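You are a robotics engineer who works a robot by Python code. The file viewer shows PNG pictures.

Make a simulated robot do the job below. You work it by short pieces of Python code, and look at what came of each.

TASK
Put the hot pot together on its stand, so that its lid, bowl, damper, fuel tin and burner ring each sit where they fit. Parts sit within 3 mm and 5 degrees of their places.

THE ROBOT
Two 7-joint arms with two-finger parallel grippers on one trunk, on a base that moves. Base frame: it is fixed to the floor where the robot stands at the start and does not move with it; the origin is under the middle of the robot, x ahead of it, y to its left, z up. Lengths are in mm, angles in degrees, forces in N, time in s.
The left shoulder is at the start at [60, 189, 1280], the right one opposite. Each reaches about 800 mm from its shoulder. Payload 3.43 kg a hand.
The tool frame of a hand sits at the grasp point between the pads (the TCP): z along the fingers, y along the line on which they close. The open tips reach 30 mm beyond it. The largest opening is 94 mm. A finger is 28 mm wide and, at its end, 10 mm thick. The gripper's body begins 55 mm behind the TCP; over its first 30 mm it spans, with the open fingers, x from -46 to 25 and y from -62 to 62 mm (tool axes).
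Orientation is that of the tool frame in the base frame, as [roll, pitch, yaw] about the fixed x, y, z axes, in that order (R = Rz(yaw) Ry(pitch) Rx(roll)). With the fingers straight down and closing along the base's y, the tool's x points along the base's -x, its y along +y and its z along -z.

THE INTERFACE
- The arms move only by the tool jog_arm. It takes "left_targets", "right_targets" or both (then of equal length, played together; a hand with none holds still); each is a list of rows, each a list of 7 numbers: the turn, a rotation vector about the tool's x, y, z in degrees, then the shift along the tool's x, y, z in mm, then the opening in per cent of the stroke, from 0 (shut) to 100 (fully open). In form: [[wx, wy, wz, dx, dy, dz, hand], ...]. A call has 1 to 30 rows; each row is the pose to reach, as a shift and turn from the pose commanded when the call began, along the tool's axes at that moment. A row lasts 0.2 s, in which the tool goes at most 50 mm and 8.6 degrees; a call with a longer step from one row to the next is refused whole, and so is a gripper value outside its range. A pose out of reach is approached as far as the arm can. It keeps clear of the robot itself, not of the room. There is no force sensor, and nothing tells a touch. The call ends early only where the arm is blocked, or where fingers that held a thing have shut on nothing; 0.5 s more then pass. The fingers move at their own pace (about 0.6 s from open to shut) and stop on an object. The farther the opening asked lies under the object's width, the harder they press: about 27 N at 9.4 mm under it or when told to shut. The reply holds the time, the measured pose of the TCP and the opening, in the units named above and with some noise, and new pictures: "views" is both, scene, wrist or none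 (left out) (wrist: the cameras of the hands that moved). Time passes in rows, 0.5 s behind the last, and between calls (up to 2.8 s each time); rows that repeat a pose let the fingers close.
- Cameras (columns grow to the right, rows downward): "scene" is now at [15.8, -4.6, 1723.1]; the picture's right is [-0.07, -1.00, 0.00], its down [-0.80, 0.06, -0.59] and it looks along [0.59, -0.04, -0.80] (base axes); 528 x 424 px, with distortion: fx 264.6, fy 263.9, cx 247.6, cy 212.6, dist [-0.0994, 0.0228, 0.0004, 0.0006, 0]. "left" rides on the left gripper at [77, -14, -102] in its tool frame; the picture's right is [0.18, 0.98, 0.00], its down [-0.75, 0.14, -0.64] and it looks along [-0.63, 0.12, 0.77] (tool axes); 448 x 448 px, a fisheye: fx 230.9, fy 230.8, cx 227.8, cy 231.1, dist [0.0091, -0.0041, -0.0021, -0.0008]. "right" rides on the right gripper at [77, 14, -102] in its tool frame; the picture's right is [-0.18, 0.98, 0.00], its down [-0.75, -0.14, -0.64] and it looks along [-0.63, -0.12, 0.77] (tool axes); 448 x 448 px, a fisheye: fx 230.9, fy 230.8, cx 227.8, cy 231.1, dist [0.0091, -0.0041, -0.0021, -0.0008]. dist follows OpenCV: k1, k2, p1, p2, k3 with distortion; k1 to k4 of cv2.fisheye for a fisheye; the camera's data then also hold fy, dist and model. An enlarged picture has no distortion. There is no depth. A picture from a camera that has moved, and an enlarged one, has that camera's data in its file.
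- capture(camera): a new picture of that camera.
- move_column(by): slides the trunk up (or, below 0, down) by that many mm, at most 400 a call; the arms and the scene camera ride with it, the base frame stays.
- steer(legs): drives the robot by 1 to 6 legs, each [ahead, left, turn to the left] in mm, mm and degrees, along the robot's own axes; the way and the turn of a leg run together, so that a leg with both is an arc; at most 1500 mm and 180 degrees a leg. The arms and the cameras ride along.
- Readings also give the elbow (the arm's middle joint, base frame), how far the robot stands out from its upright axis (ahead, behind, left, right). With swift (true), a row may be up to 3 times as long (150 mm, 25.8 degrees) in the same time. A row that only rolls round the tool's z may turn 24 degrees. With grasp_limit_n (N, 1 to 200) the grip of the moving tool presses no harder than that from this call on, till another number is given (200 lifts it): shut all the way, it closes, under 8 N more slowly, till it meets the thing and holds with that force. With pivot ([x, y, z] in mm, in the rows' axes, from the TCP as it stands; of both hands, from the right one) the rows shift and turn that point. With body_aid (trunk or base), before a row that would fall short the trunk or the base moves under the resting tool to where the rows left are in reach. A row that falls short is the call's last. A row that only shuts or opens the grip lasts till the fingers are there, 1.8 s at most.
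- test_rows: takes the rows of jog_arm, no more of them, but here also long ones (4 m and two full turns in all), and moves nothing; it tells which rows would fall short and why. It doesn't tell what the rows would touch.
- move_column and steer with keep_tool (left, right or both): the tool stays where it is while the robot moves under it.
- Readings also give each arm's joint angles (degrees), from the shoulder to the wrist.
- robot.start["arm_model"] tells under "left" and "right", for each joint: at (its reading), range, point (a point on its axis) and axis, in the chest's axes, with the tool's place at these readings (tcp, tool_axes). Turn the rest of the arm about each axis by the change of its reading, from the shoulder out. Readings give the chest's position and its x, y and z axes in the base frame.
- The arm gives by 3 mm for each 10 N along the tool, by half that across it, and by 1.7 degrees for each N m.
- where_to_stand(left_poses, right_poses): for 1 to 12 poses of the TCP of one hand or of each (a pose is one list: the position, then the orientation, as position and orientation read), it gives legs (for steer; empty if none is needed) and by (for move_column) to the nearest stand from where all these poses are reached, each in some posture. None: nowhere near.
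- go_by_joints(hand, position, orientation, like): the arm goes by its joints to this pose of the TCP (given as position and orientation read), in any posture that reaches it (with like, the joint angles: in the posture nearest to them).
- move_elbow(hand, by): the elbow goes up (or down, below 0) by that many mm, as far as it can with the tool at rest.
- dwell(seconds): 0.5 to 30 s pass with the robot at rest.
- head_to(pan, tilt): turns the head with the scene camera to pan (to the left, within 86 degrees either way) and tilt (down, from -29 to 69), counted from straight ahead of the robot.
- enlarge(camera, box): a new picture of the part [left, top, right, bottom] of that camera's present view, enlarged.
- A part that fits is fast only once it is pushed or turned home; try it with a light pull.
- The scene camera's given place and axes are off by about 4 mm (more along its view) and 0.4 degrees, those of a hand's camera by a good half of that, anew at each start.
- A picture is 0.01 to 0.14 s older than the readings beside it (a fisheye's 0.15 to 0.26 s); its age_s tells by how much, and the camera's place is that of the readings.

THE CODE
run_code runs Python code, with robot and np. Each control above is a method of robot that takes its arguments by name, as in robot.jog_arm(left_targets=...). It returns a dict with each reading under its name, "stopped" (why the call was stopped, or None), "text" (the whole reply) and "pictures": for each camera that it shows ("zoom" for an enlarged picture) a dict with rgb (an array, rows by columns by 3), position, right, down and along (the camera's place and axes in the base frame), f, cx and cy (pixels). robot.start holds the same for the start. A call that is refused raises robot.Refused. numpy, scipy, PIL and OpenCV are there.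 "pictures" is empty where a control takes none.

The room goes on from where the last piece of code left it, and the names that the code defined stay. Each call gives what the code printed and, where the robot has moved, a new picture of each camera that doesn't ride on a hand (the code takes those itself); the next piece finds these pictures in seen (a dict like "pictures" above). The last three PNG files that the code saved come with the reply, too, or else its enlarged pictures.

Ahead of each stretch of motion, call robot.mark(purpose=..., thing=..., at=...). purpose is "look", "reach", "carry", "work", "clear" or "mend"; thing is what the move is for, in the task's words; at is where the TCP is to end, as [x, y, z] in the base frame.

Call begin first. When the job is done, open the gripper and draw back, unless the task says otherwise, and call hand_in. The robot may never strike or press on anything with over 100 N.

Request:
begin()

```text
The code runs in /workdir/runs/start0.
time_s: 0.0
left_position: [353.7, 393.0, 1159.1]
left_orientation: [180.0, -0.1, -179.9]
left_grip_width: 93.9
left_joint angles: [35.0, 17.7, 12.4, 110.2, 0.0, 39.6, -35.0]
left_elbow: [189.3, 280.5, 1549.9]
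right_position: [342.8, -231.5, 1207.0]
right_orientation: [180.0, 0.1, -180.0]
right_grip_width: 94.1
right_joint angles: [8.7, -0.9, 16.1, 121.0, 0.1, 43.8, -8.8]
right_elbow: [133.2, -199.3, 1581.1]
trunk travel left (down, up): [-852.0, 138.0]
robot x, y, heading: [-3.4, 0.4, -0.0]
stands out: [409.0, 230.0, 456.0, 293.0]
chest position: [1.4, 1.2, 1280.4]
chest axes: [[1.0, 0.0, -0.001], [0.0, 1.0, -0.0005], [0.001, 0.0005, 1.0]]
head pan, tilt: [-4.2, 53.5]
at 0 s; pictures: scene
```

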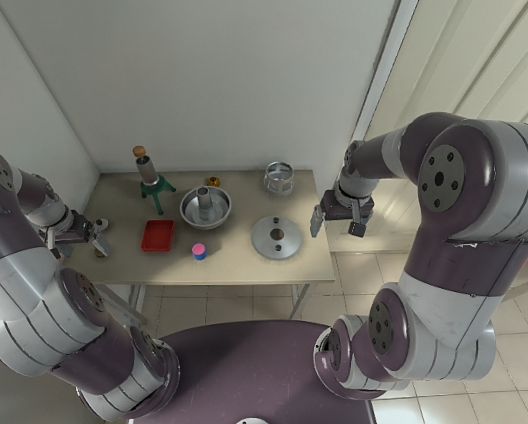

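```python
print(robot.start.keys())
print(robot.start['text'])
print(robot.start['arm_model'])
from PIL import Image
def sv(p,name): Image.fromarray(np.asarray(p['rgb']).astype(np.uint8)).save(name)
Z={}
for n,b in dict(a=[70,130,340,300],b=[120,135,240,235],c=[230,150,330,270]).items():
    r=robot.enlarge(camera='scene',box=b)
    p=r['pictures']['zoom']; Z[n]=p
    print({k:v for k,v in p.items() if k!='rgb'},p['rgb'].shape)
    sv(p,n+'.png')
```

```text
dict_keys(['stopped', 'text', 'time_s', 'left_position', 'left_orientation', 'left_grip_width', 'left_joint angles', 'left_elbow', 'right_position', 'right_orientation', 'right_grip_width', 'right_joint angles', 'right_elbow', 'trunk travel left (down, up)', 'robot x, y, heading', 'stands out', 'chest position', 'chest axes', 'head pan, tilt', 'pictures', 'arm_model'])
time_s: 0.0
left_position: [353.7, 393.0, 1159.1]
left_orientation: [180.0, -0.1, -179.9]
left_grip_width: 93.9
left_joint angles: [35.0, 17.7, 12.4, 110.2, 0.0, 39.6, -35.0]
left_elbow: [189.3, 280.5, 1549.9]
right_position: [342.8, -231.5, 1207.0]
right_orientation: [180.0, 0.1, -180.0]
right_grip_width: 94.1
right_joint angles: [8.7, -0.9, 16.1, 121.0, 0.1, 43.8, -8.8]
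right_elbow: [133.2, -199.3, 1581.1]
trunk travel left (down, up): [-852.0, 138.0]
robot x, y, heading: [-3.4, 0.4, -0.0]
stands out: [409.0, 230.0, 456.0, 293.0]
chest position: [1.4, 1.2, 1280.4]
chest axes: [[1.0, 0.0, -0.001], [0.0, 1.0, -0.0005], [0.001, 0.0005, 1.0]]
head pan, tilt: [-4.2, 53.5]
{'left': {'at': [35.01, 17.73, 12.41, 110.23, -0.03, 39.61, -34.98], 'range': [[-129.0, 129.0], [-18.0, 155.0], [-26.0, 95.0], [2.0, 147.0], [-164.0, 164.0], [-115.0, 55.0], [-172.0, 172.0]], 'point': [[58.8, 188.3, -99.5], [58.7, 188.2, 0.5], [98.2, 215.9, 151.8], [188.0, 278.8, 271.8], [255.1, 325.8, 227.3], [351.3, 393.2, 85.8], [351.4, 393.2, 15.8]], 'axis': [[-0.001, -0.0005, 1.0], [-0.5737, 0.8191, -0.0002], [-0.5737, 0.8191, -0.0002], [-0.5737, 0.8191, -0.0002], [-0.5231, -0.3662, 0.7696], [-0.5733, 0.8193, 0.0002], [-0.001, -0.0009, 1.0]], 'slides': [False, False, False, False, False, False, False], 'tcp': [351.5, 393.3, -119.2], 'tool_axes': [[-1.0, -0.0001, -0.001], [-0.0001, 1.0, 0.0009], [0.001, 0.0009, -1.0]]}, 'right': {'at': [8.69, -0.93, 16.12, 121.04, 0.06, 43.76, -8.77], 'range': [[-129.0, 129.0], [-18.0, 155.0], [-26.0, 95.0], [2.0, 147.0], [-164.0, 164.0], [-115.0, 55.0], [-172.0, 172.0]], 'point': [[58.8, -189.4, -99.6], [58.7, -189.4, 0.4], [56.0, -189.1, 159.1], [130.1, -200.5, 303.3], [214.1, -213.3, 264.9], [340.0, -232.5, 132.2], [340.1, -232.4, 62.2]], 'axis': [[0.001, 0.0005, -1.0], [0.1512, 0.9885, 0.0006], [0.1512, 0.9885, 0.0006], [0.1512, 0.9885, 0.0006], [0.6845, -0.1042, -0.7215], [0.1519, 0.9884, 0.0013], [0.0012, 0.0011, -1.0]], 'slides': [False, False, False, False, False, False, False], 'tcp': [340.2, -232.3, -72.8], 'tool_axes': [[-1.0, -0.0005, -0.0012], [-0.0005, 1.0, 0.0011], [0.0012, 0.0011, -1.0]]}}
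{'position': array([  15.8,   -4.6, 1723.1]), 'right': array([-7.250e-02, -9.974e-01,  5.000e-04]), 'down': array([-0.8025,  0.058 , -0.5938]), 'along': array([ 0.5922, -0.0435, -0.8046]), 'f': 494.9, 'cx': 351.3, 'cy': 207.7, 'age_s': 0.039} (425, 528, 3)
{'position': array([  15.8,   -4.6, 1723.1]), 'right': array([-7.250e-02, -9.974e-01,  5.000e-04]), 'down': array([-0.8025,  0.058 , -0.5938]), 'along': array([ 0.5922, -0.0435, -0.8046]), 'f': 1087.6, 'cx': 550.8, 'cy': 330.5, 'age_s': 0.039} (425, 528, 3)
{'position': array([  15.8,   -4.6, 1723.1]), 'right': array([-7.250e-02, -9.974e-01,  5.000e-04]), 'down': array([-0.8025,  0.058 , -0.5938]), 'along': array([ 0.5922, -0.0435, -0.8046]), 'f': 920.9, 'cx': 149.3, 'cy': 221.8, 'age_s': 0.039} (425, 528, 3)
at 0 s; pictures: a.png, b.png, c.png
```

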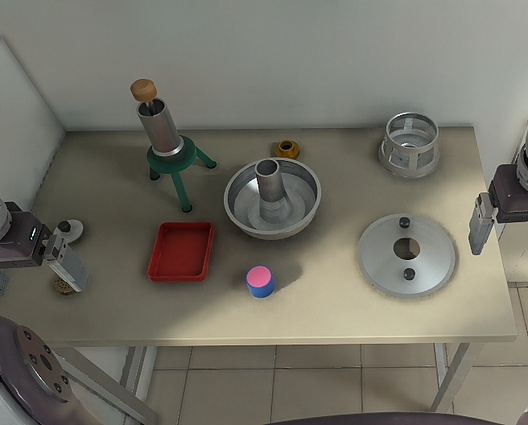

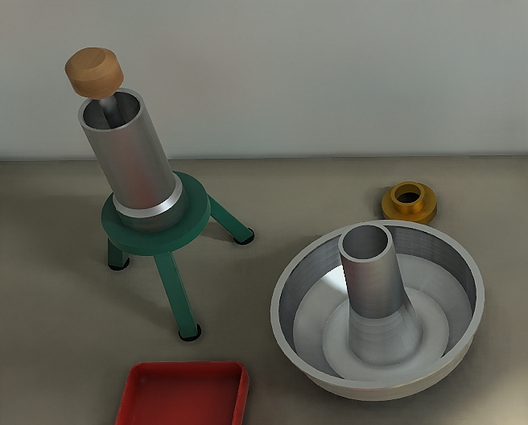

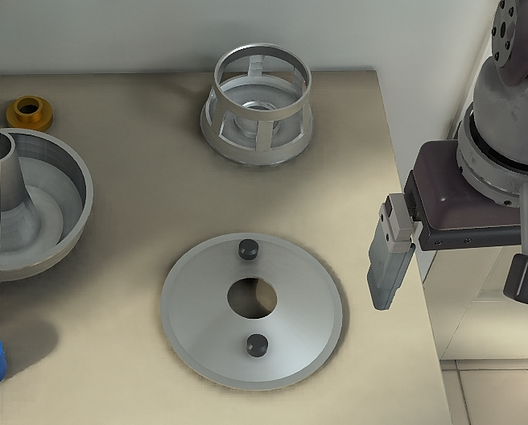

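```python
def zoom(n,b,cam='scene'):
    r=robot.enlarge(camera=cam,box=b)
    p=r['pictures']['zoom']; Z[n]=p
    print(n,{k:v for k,v in p.items() if k!='rgb'},p['rgb'].shape)
    im=Image.fromarray(np.asarray(p['rgb']).astype(np.uint8)); im=im.resize((im.width*2,im.height*2),Image.LANCZOS); im.save(n+'.png')
    return p
zoom('stand',[255,155,305,200])
zoom('damper',[65,205,135,270])
zoom('ring',[193,166,233,198])
```

```text
stand {'position': array([  15.8,   -4.6, 1723.1]), 'right': array([-7.250e-02, -9.974e-01,  5.000e-04]), 'down': array([-0.8025,  0.058 , -0.5938]), 'along': array([ 0.5922, -0.0435, -0.8046]), 'f': 2459.8, 'cx': -40.0, 'cy': 542.3, 'age_s': 0.039} (425, 528, 3)
damper {'position': array([  15.8,   -4.6, 1723.1]), 'right': array([-7.250e-02, -9.974e-01,  5.000e-04]), 'down': array([-0.8025,  0.058 , -0.5938]), 'along': array([ 0.5922, -0.0435, -0.8046]), 'f': 1637.5, 'cx': 1214.7, 'cy': 50.0, 'age_s': 0.039} (425, 528, 3)
ring {'position': array([  15.8,   -4.6, 1723.1]), 'right': array([-7.250e-02, -9.974e-01,  5.000e-04]), 'down': array([-0.8025,  0.058 , -0.5938]), 'along': array([ 0.5922, -0.0435, -0.8046]), 'f': 3457.3, 'cx': 719.5, 'cy': 615.6, 'age_s': 0.039} (425, 528, 3)
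at 0 s; pictures: stand.png, damper.png, ring.png
```

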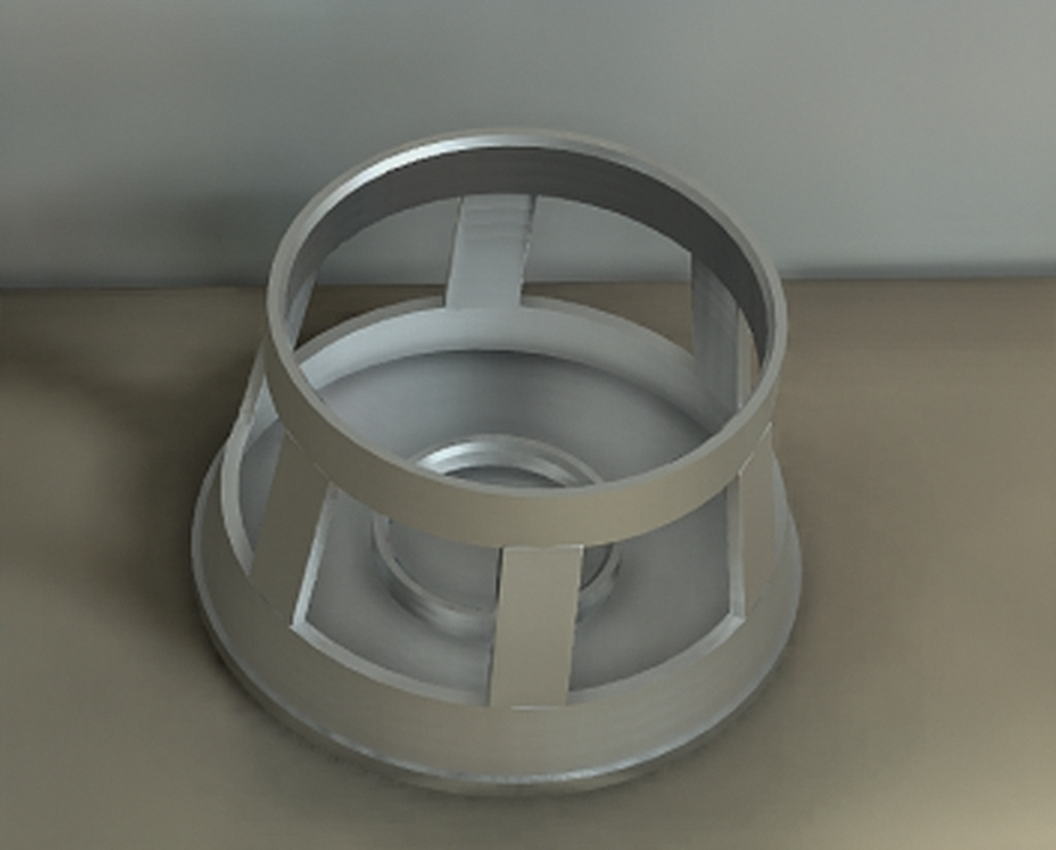

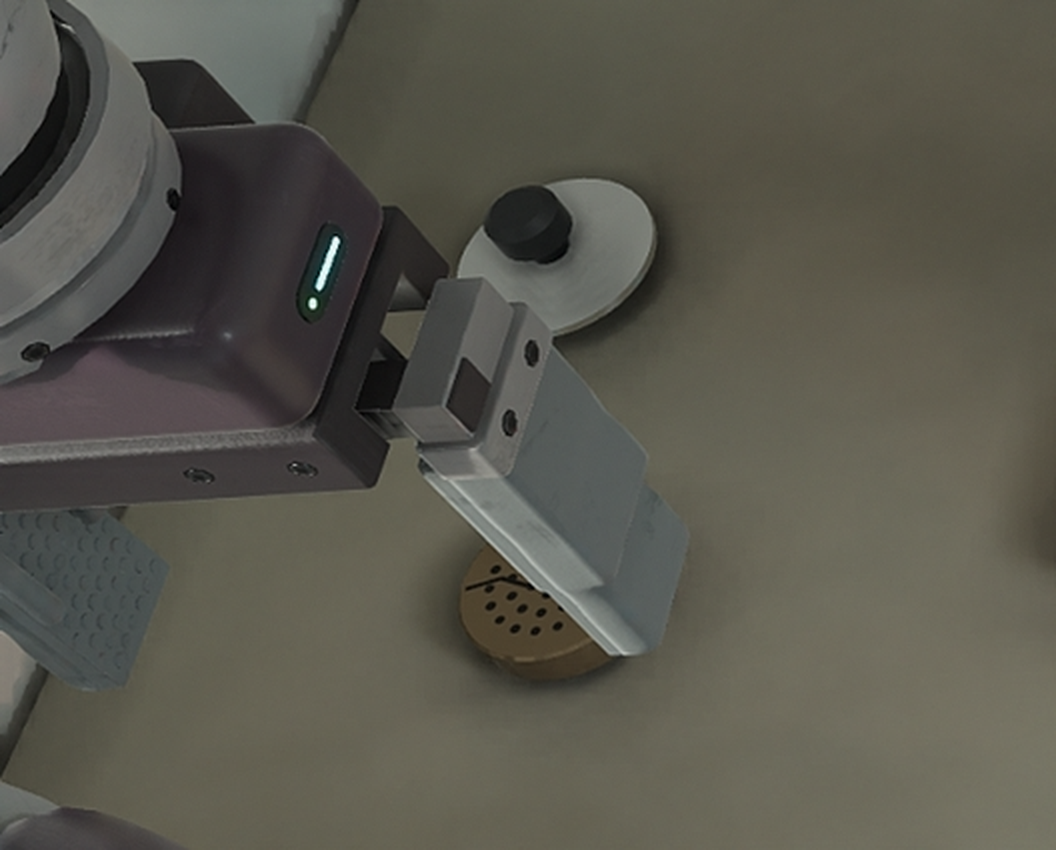

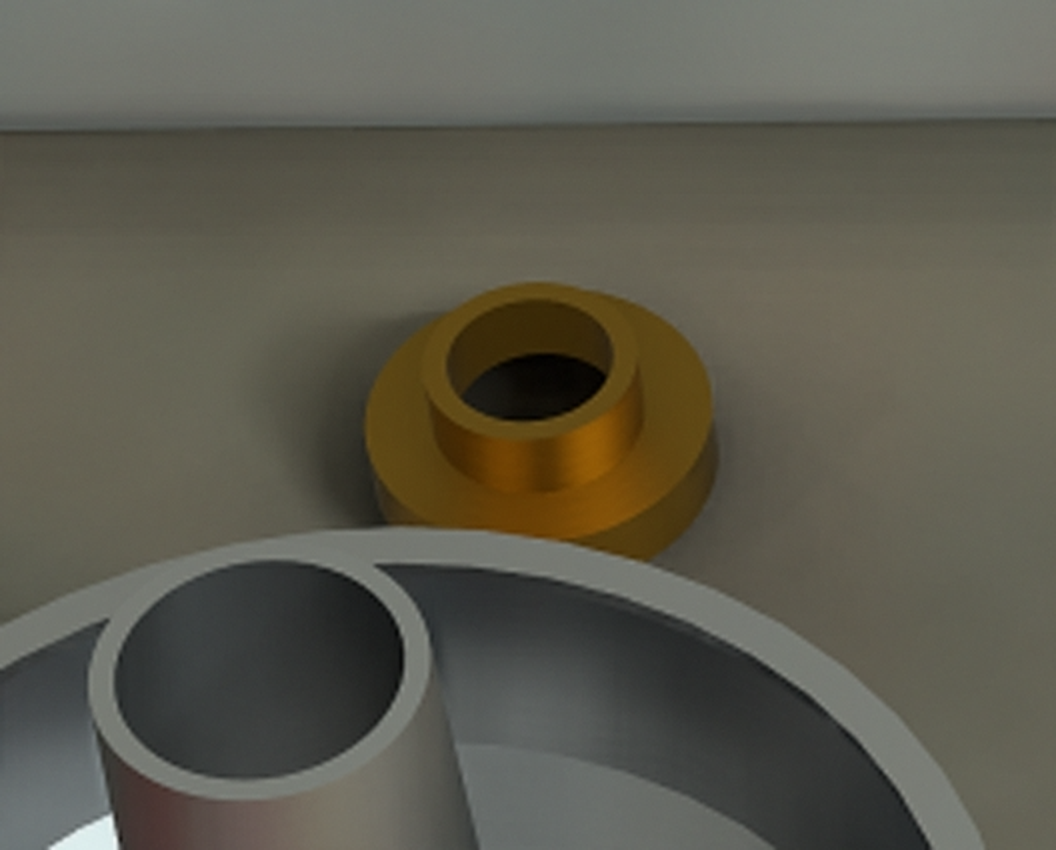

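```python
zoom('bowl',[172,178,242,236])
zoom('lid',[242,208,312,266])
zoom('tin',[179,234,219,266])
```

```text
bowl {'position': array([  15.8,   -4.6, 1723.1]), 'right': array([-7.250e-02, -9.974e-01,  5.000e-04]), 'down': array([-0.8025,  0.058 , -0.5938]), 'along': array([ 0.5922, -0.0435, -0.8046]), 'f': 1914.5, 'cx': 560.5, 'cy': 253.9, 'age_s': 0.039} (425, 528, 3)
lid {'position': array([  15.8,   -4.6, 1723.1]), 'right': array([-7.250e-02, -9.974e-01,  5.000e-04]), 'down': array([-0.8025,  0.058 , -0.5938]), 'along': array([ 0.5922, -0.0435, -0.8046]), 'f': 1917.6, 'cx': 48.6, 'cy': 33.5, 'age_s': 0.039} (425, 528, 3)
tin {'position': array([  15.8,   -4.6, 1723.1]), 'right': array([-7.250e-02, -9.974e-01,  5.000e-04]), 'down': array([-0.8025,  0.058 , -0.5938]), 'along': array([ 0.5922, -0.0435, -0.8046]), 'f': 3432.6, 'cx': 899.5, 'cy': -278.1, 'age_s': 0.039} (425, 528, 3)
at 0 s; pictures: bowl.png, lid.png, tin.png
```

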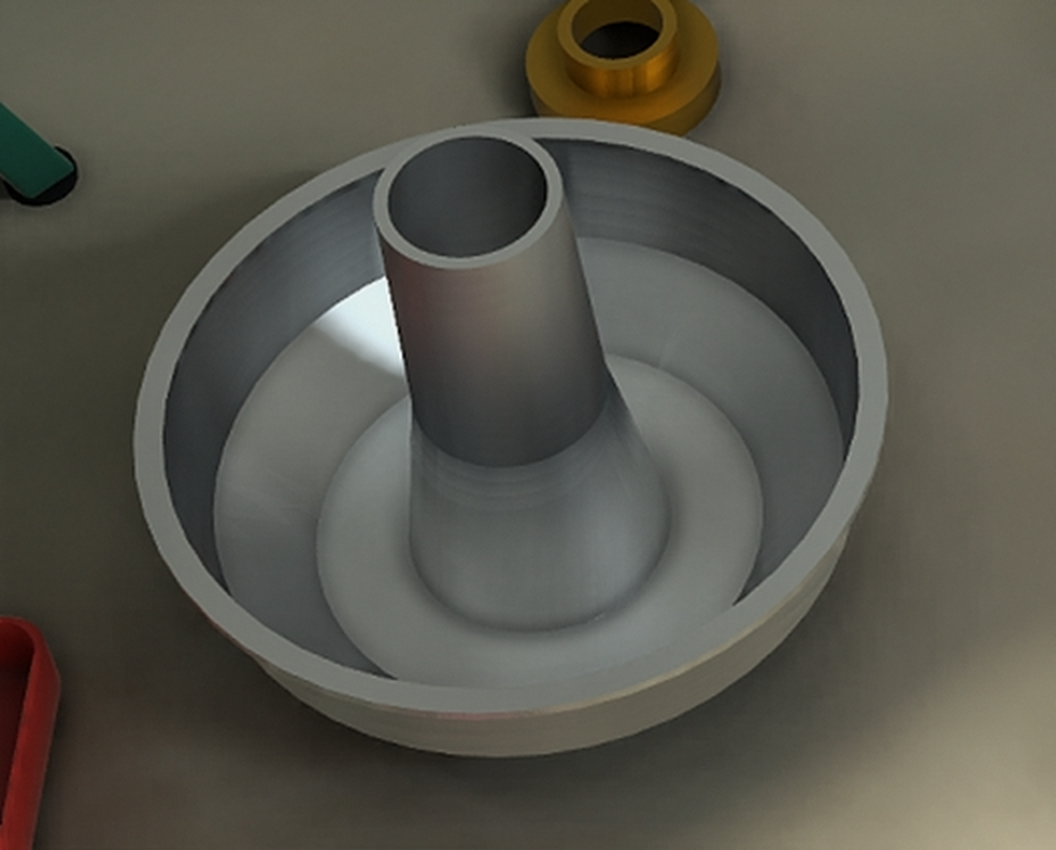

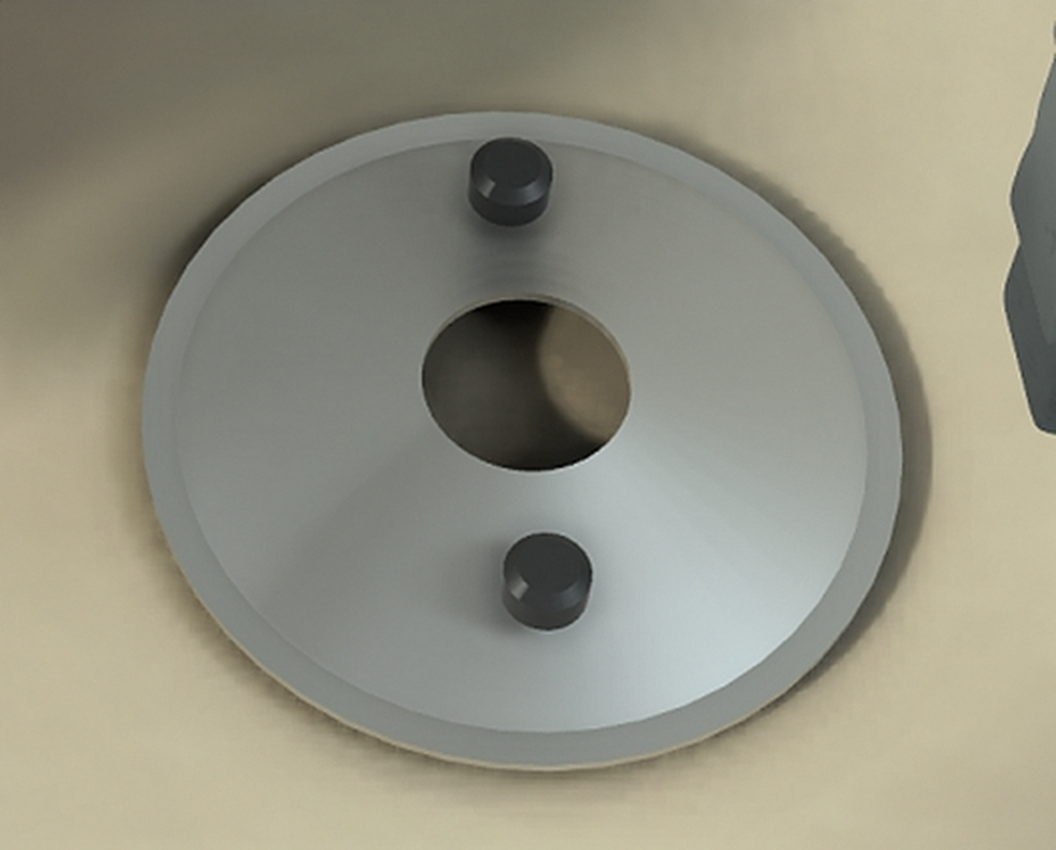

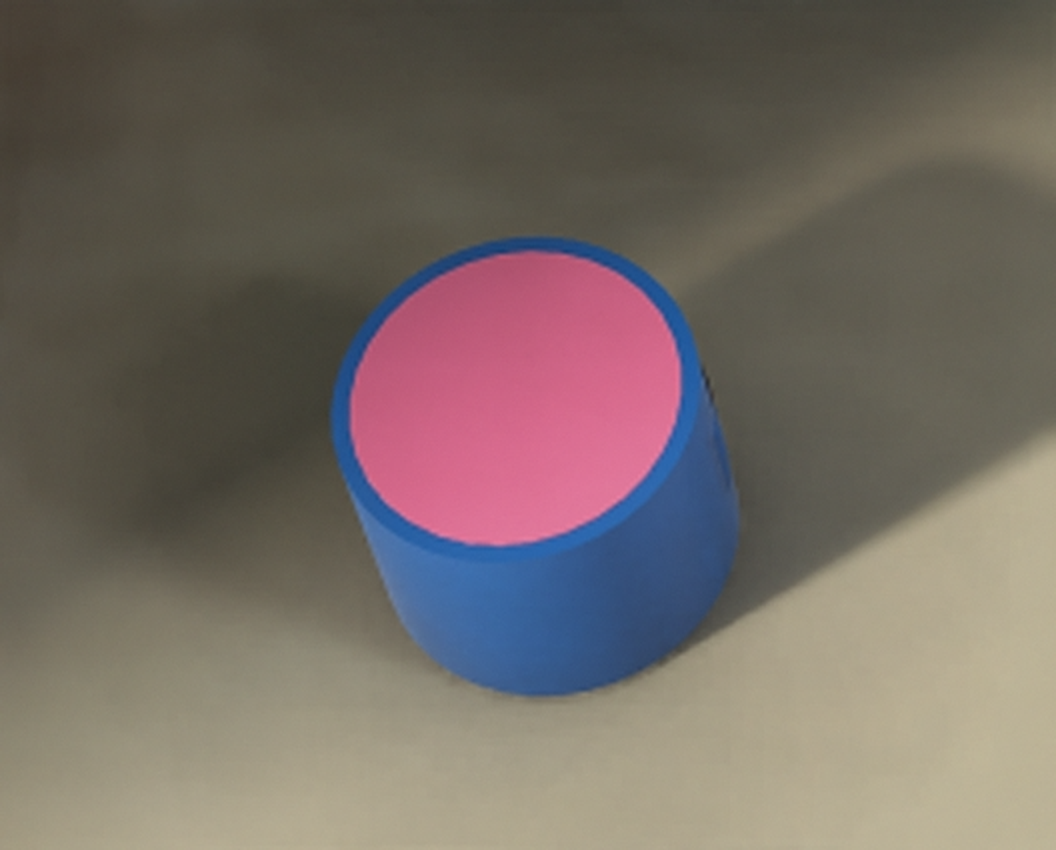

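```python
def cap(n,cam):
    r=robot.capture(camera=cam); p=r['pictures'][cam]; Z[n]=p
    print(n,{k:v for k,v in p.items() if k!='rgb'},p['rgb'].shape)
    im=Image.fromarray(np.asarray(p['rgb']).astype(np.uint8)); im=im.resize((im.width*2,im.height*2),Image.LANCZOS); im.save(n+'.png')
    return p
cap('L0','left');cap('R0','right');cap('S0','scene')
```

```text
L0 {'position': array([ 275.7,  379.7, 1260.5]), 'right': array([-0.1843,  0.9829, -0.0012]), 'down': array([0.7546, 0.1422, 0.6406]), 'along': array([ 0.6298,  0.117 , -0.7679]), 'f': 230.9, 'cx': 227.8, 'cy': 231.1, 'fy': 230.8, 'dist': array([ 0.0091, -0.0041, -0.0021, -0.0008]), 'model': 'fisheye', 'age_s': 0.195} (448, 448, 3)
R0 {'position': array([ 264.1, -216.2, 1307.7]), 'right': array([0.1839, 0.9829, 0.    ]), 'down': array([ 0.7541, -0.1411,  0.6413]), 'along': array([ 0.6304, -0.1179, -0.7673]), 'f': 230.9, 'cx': 227.8, 'cy': 231.1, 'fy': 230.8, 'dist': array([ 0.0091, -0.0041, -0.0021, -0.0008]), 'model': 'fisheye', 'age_s': 0.2} (448, 448, 3)
S0 {'position': array([  15.8,   -4.6, 1723.1]), 'right': array([-7.250e-02, -9.974e-01,  5.000e-04]), 'down': array([-0.8025,  0.058 , -0.5938]), 'along': array([ 0.5922, -0.0435, -0.8046]), 'f': 264.6, 'cx': 247.6, 'cy': 212.6, 'fy': 263.9, 'dist': array([-0.0994,  0.0228,  0.0004,  0.0006,  0.    ]), 'model': 'radial', 'age_s': 0.039} (424, 528, 3)
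at 0 s; pictures: L0.png, R0.png, S0.png
```

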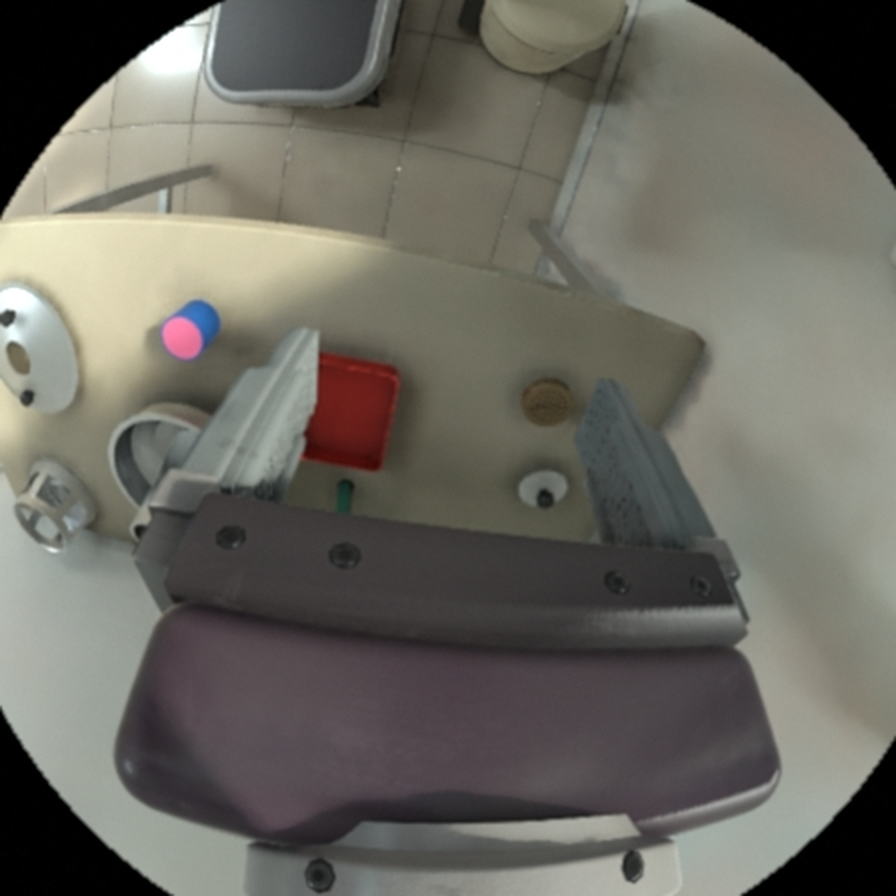

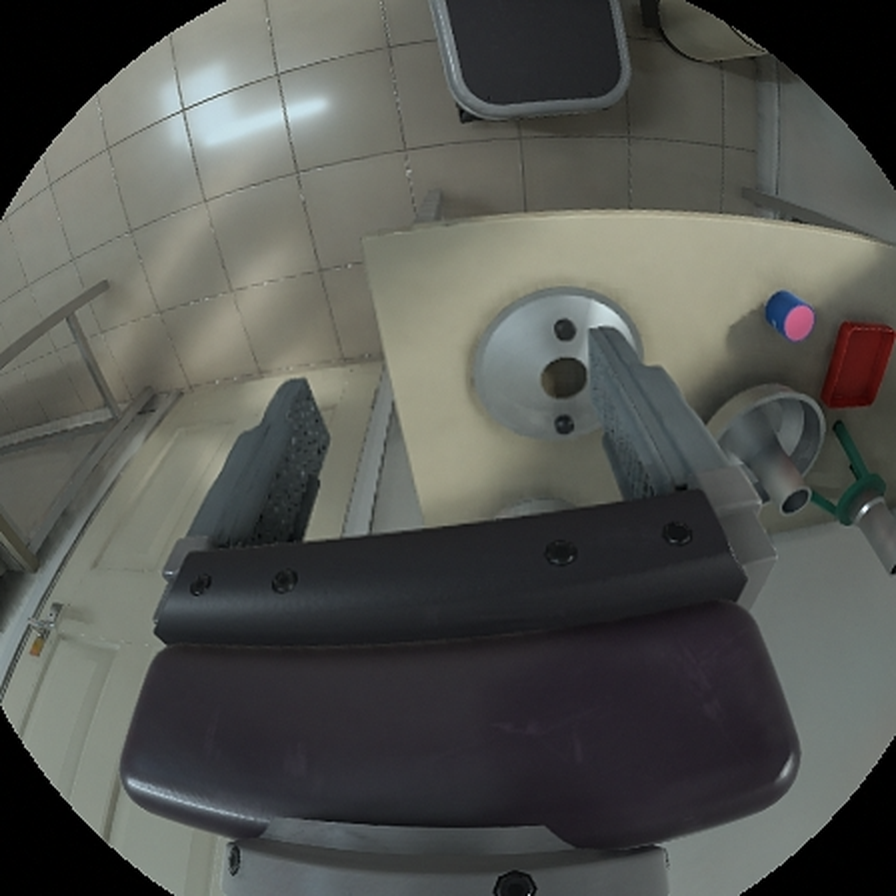

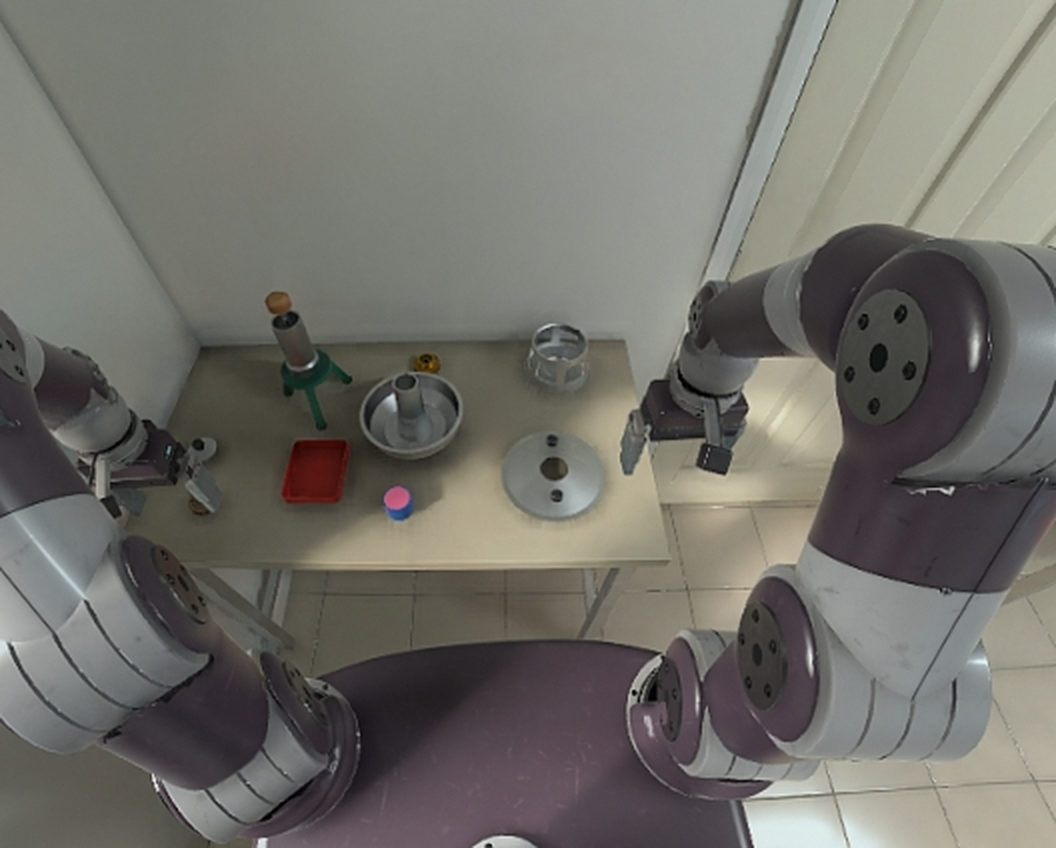

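```python
zoom('R_lid',[228,135,330,230],'right')
zoom('R_tin',[370,135,420,180],'right')
zoom('R_bowl',[340,180,430,270],'right')
```

```text
R_lid {'position': array([ 264.1, -216.2, 1307.7]), 'right': array([0.1839, 0.9829, 0.    ]), 'down': array([ 0.7541, -0.1411,  0.6413]), 'along': array([ 0.6304, -0.1179, -0.7673]), 'f': 889.4, 'cx': -1.2, 'cy': 437.4, 'age_s': 0.2} (448, 448, 3)
R_tin {'position': array([ 264.1, -216.2, 1307.7]), 'right': array([0.1839, 0.9829, 0.    ]), 'down': array([ 0.7541, -0.1411,  0.6413]), 'along': array([ 0.6304, -0.1179, -0.7673]), 'f': 942.7, 'cx': -678.3, 'cy': 627.3, 'age_s': 0.2} (448, 448, 3)
R_bowl {'position': array([ 264.1, -216.2, 1307.7]), 'right': array([0.1839, 0.9829, 0.    ]), 'down': array([ 0.7541, -0.1411,  0.6413]), 'along': array([ 0.6304, -0.1179, -0.7673]), 'f': 643.8, 'cx': -339.7, 'cy': 248.4, 'age_s': 0.2} (448, 448, 3)
at 0 s; pictures: R_lid.png, R_tin.png, R_bowl.png
```

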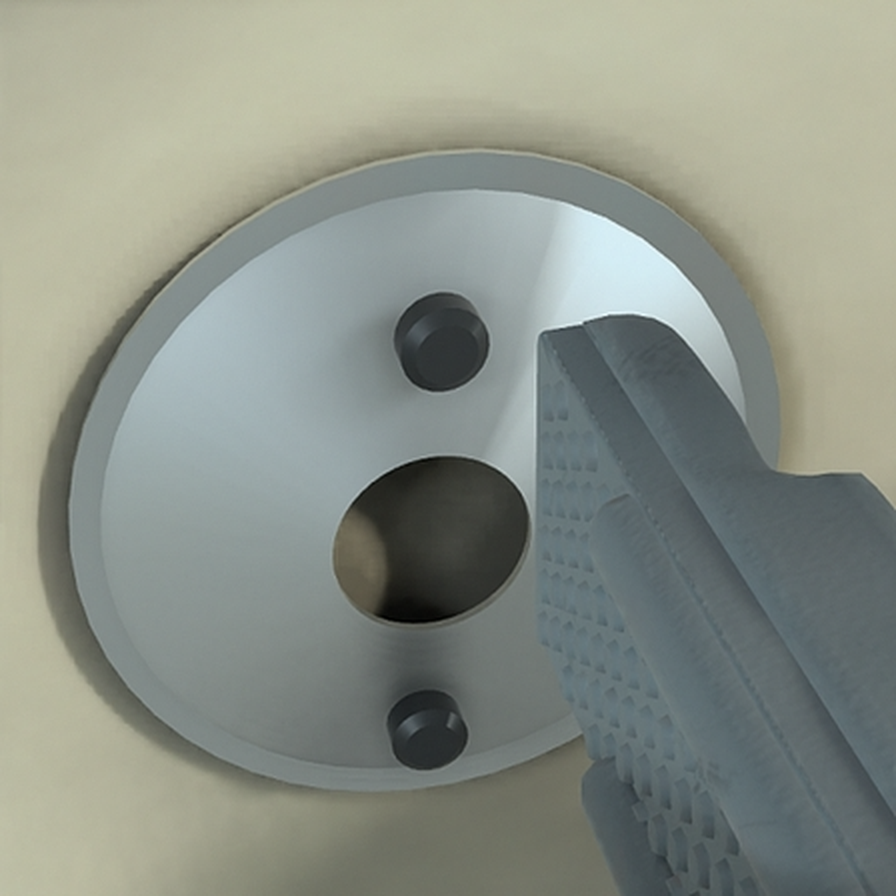

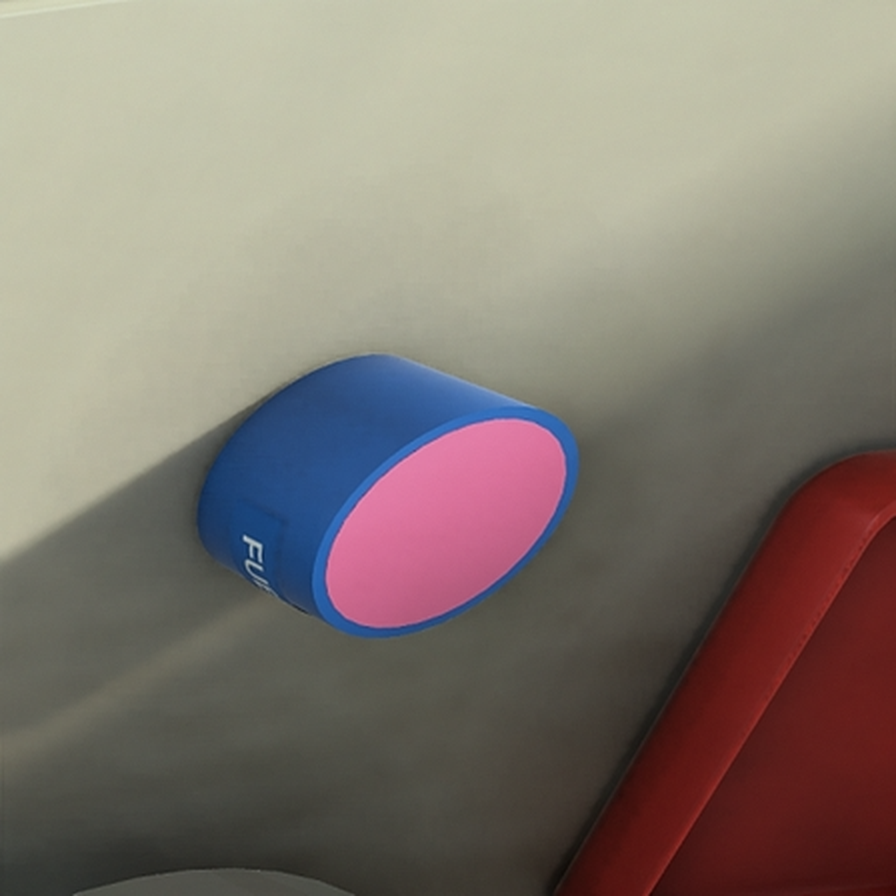

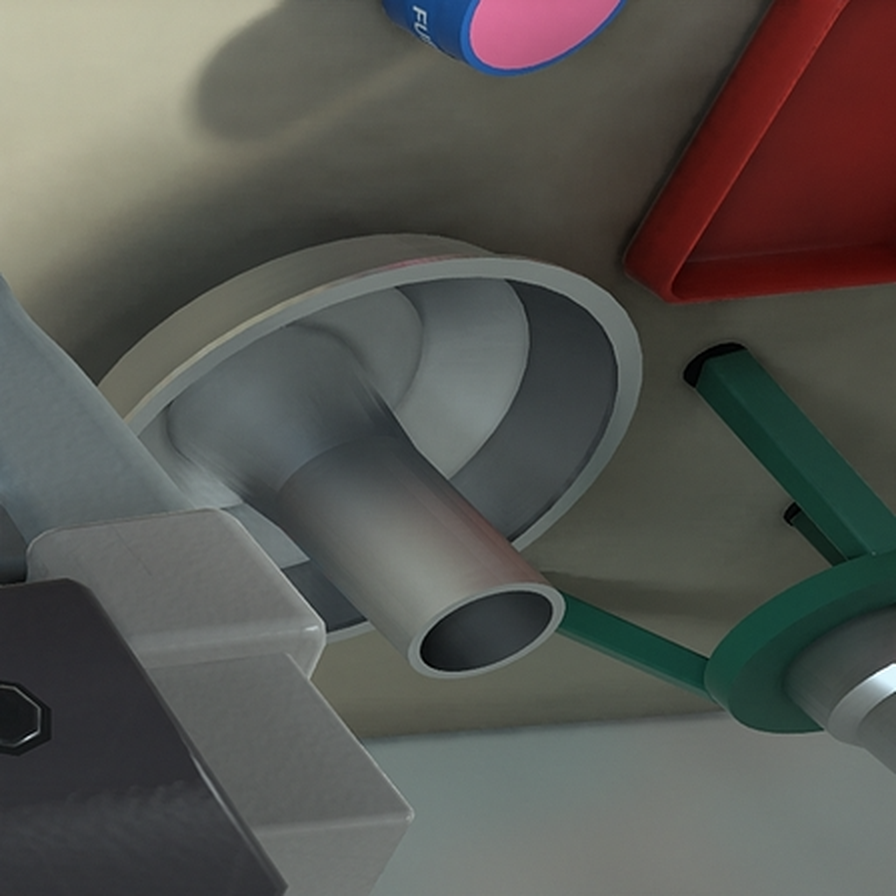

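```python
zoom('L_damper',[235,180,310,265],'left')
zoom('L_tin',[70,140,120,190],'left')
zoom('L_stand',[0,215,70,285],'left')
```

```text
L_damper {'position': array([ 275.7,  379.7, 1260.5]), 'right': array([-0.1843,  0.9829, -0.0012]), 'down': array([0.7546, 0.1422, 0.6406]), 'along': array([ 0.6298,  0.117 , -0.7679]), 'f': 1149.3, 'cx': -11.5, 'cy': 270.0, 'age_s': 0.195} (448, 448, 3)
L_tin {'position': array([ 275.7,  379.7, 1260.5]), 'right': array([-0.1843,  0.9829, -0.0012]), 'down': array([0.7546, 0.1422, 0.6406]), 'along': array([ 0.6298,  0.117 , -0.7679]), 'f': 1247.6, 'cx': 1082.5, 'cy': 657.9, 'age_s': 0.195} (448, 448, 3)
L_stand {'position': array([ 275.7,  379.7, 1260.5]), 'right': array([-0.1843,  0.9829, -0.0012]), 'down': array([0.7546, 0.1422, 0.6406]), 'along': array([ 0.6298,  0.117 , -0.7679]), 'f': 602.2, 'cx': 937.2, 'cy': 144.9, 'age_s': 0.195} (448, 448, 3)
at 0 s; pictures: L_damper.png, L_tin.png, L_stand.png
```

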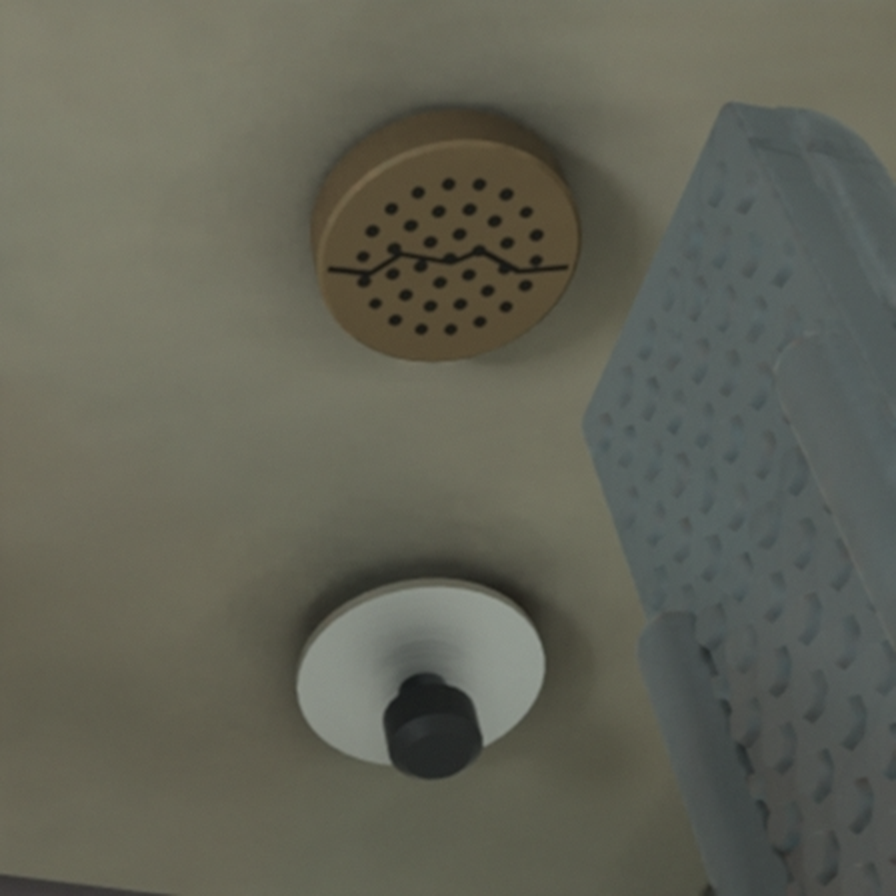

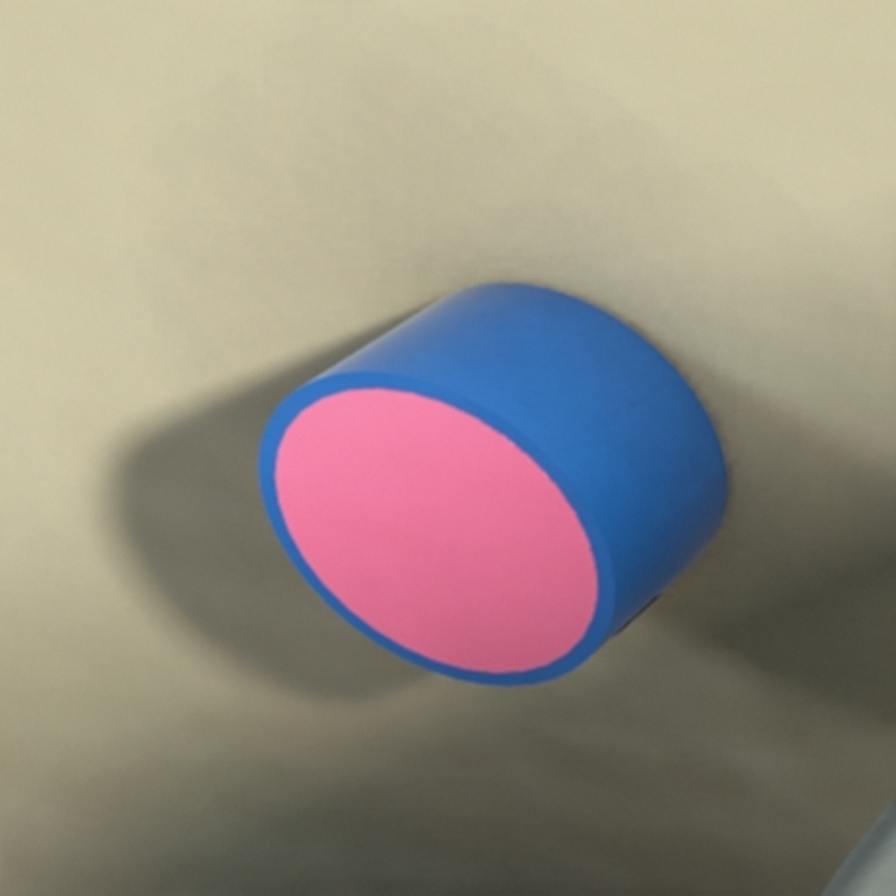

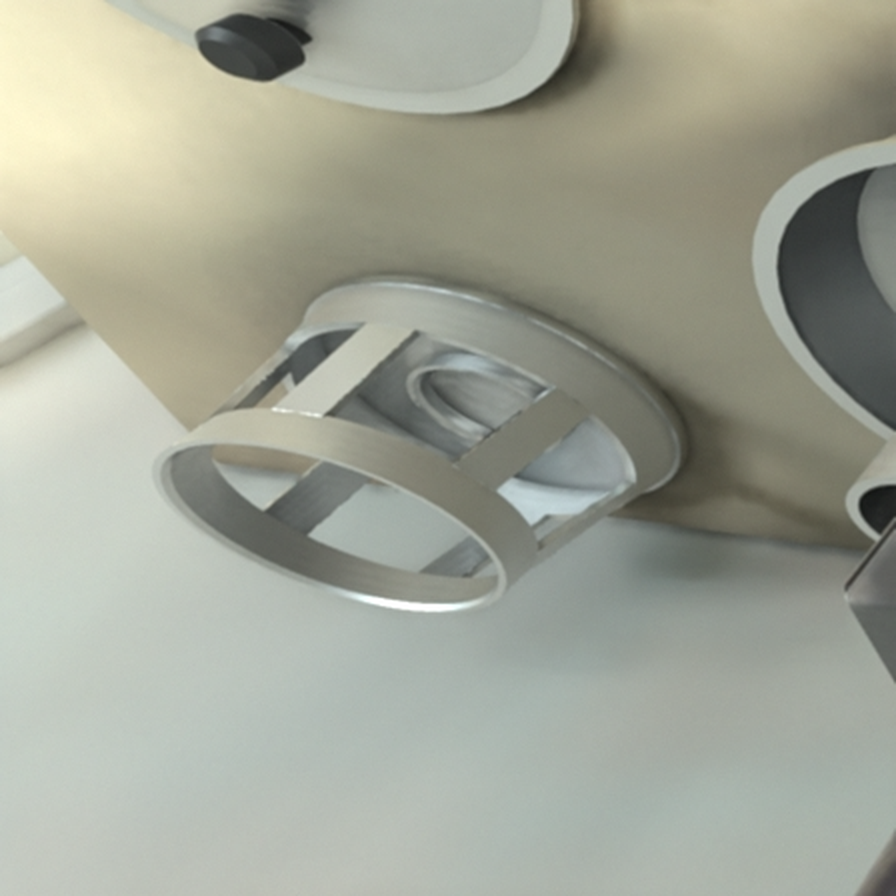

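```python
import cv2
from scipy.optimize import least_squares
from scipy.spatial.transform import Rotation as Rot
from scipy.ndimage import map_coordinates, gaussian_filter
def camR(p): return np.array([p['right'],p['down'],p['along']],float)
def ray(p,uv):  # uv in the 2x display pixels
    uv=np.atleast_2d(np.array(uv,float)); uv=(uv+.5)/2-.5
    x=(uv[:,0]-p['cx'])/p['f']; y=(uv[:,1]-p['cy'])/p.get('fy',p['f'])
    m=p.get('model')
    if m=='fisheye':
        td=np.hypot(x,y); th=td.copy(); k=p['dist']
        for _ in range(20): th=td/(1+k[0]*th**2+k[1]*th**4+k[2]*th**6+k[3]*th**8)
        d=np.c_[np.sin(th)*x/td,np.sin(th)*y/td,np.cos(th)]
    elif m=='radial':
        q=cv2.undistortPoints(np.c_[x,y].reshape(-1,1,2),np.eye(3),np.array(p['dist'])).reshape(-1,2); d=np.c_[q,np.ones(len(q))]
    else: d=np.c_[x,y,np.ones(len(x))]
    d=d@camR(p); return d/np.linalg.norm(d,axis=1)[:,None]
def proj(p,X):
    X=np.atleast_2d(np.array(X,float)); c=(X-p['position'])@camR(p).T
    m=p.get('model')
    if m=='fisheye':
        r=np.hypot(c[:,0],c[:,1]); th=np.arctan2(r,c[:,2]); k=p['dist']
        td=th*(1+k[0]*th**2+k[1]*th**4+k[2]*th**6+k[3]*th**8); x=td*c[:,0]/r; y=td*c[:,1]/r
    elif m=='radial':
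        q=cv2.projectPoints(c,np.zeros(3),np.zeros(3),np.eye(3),np.array(p['dist']))[0].reshape(-1,2); x,y=q.T
    else: x=c[:,0]/c[:,2]; y=c[:,1]/c[:,2]
    uv=np.c_[x*p['f']+p['cx'],y*p.get('fy',p['f'])+p['cy']]
    return (uv+.5)*2-.5
def onz(p,uv,z):
    d=ray(p,uv); t=(z-p['position'][2])/d[:,2]; return p['position']+d*t[:,None]
def tri(obs):
    A=np.zeros((3,3));b=np.zeros(3);L=[]
    for n,uv in obs:
        p=Z[n]; d=ray(p,uv)[0]; M=np.eye(3)-np.outer(d,d); A+=M; b+=M@p['position']; L.append((M,p['position']))
    X=np.linalg.solve(A,b); return X.round(1),[round(float(np.linalg.norm(M@(X-o))),1) for M,o in L]
def circ2(P):
    A=np.c_[2*P[:,0],2*P[:,1],np.ones(len(P))]; s=np.linalg.lstsq(A,P[:,0]**2+P[:,1]**2,rcond=None)[0]
    r=np.sqrt(s[2]+s[0]**2+s[1]**2); return np.array([s[0],s[1],r]),np.std(np.hypot(P[:,0]-s[0],P[:,1]-s[1])-r)
def cpts(c,n=120,a0=0,a1=360):
    a=np.radians(np.linspace(a0,a1,n)); return np.c_[c[0]+c[3]*np.cos(a),c[1]+c[3]*np.sin(a),np.full(n,c[2])]
print('tin top',tri([('tin',[516,398]),('R_tin',[446,522]),('L_tin',[437,530])]))
print('tin top LR',tri([('R_tin',[446,522]),('L_tin',[437,530])]))
print('lid hole',tri([('lid',[526,381]),('R_lid',[431,543])]))
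print('lid knob near',tri([('lid',[548,565]),('R_lid',[445,355])]))
print('lid knob far',tri([('lid',[511,161]),('R_lid',[430,745])]))
print('chimney',tri([('bowl',[468,197]),('R_bowl',[486,631])]))
print('damper knob',tri([('damper',[522,215]),('L_damper',[434,751])]))
print('damper disc',tri([('damper',[556,256]),('L_damper',[421,675])]))
print('stand top',tri([('stand',[526,313]),('L_stand',[330,527])]))
```

```text
tin top (array([477.4, 142.2, 888.1]), [5.8, 3.4, 3.2])
tin top LR (array([475.7, 145.6, 887.9]), [0.2, 0.2])
lid hole (array([ 510.8, -148.6,  903.5]), [2.7, 2.7])
lid knob near (array([ 454.4, -145.4,  913.2]), [1.8, 1.8])
lid knob far (array([ 572.7, -152.3,  908.7]), [3.9, 3.9])
chimney (array([ 647.3,  111.9, 1005. ]), [3.5, 3.5])
damper knob (array([658.7, 567.5, 849.1]), [1.0, 1.0])
damper disc (array([661.8, 570.2, 819. ]), [0.3, 0.3])
stand top (array([ 805.5, -200.8,  928.3]), [2.0, 2.0])
at 0 s; pictures: none, as the robot has not moved
```

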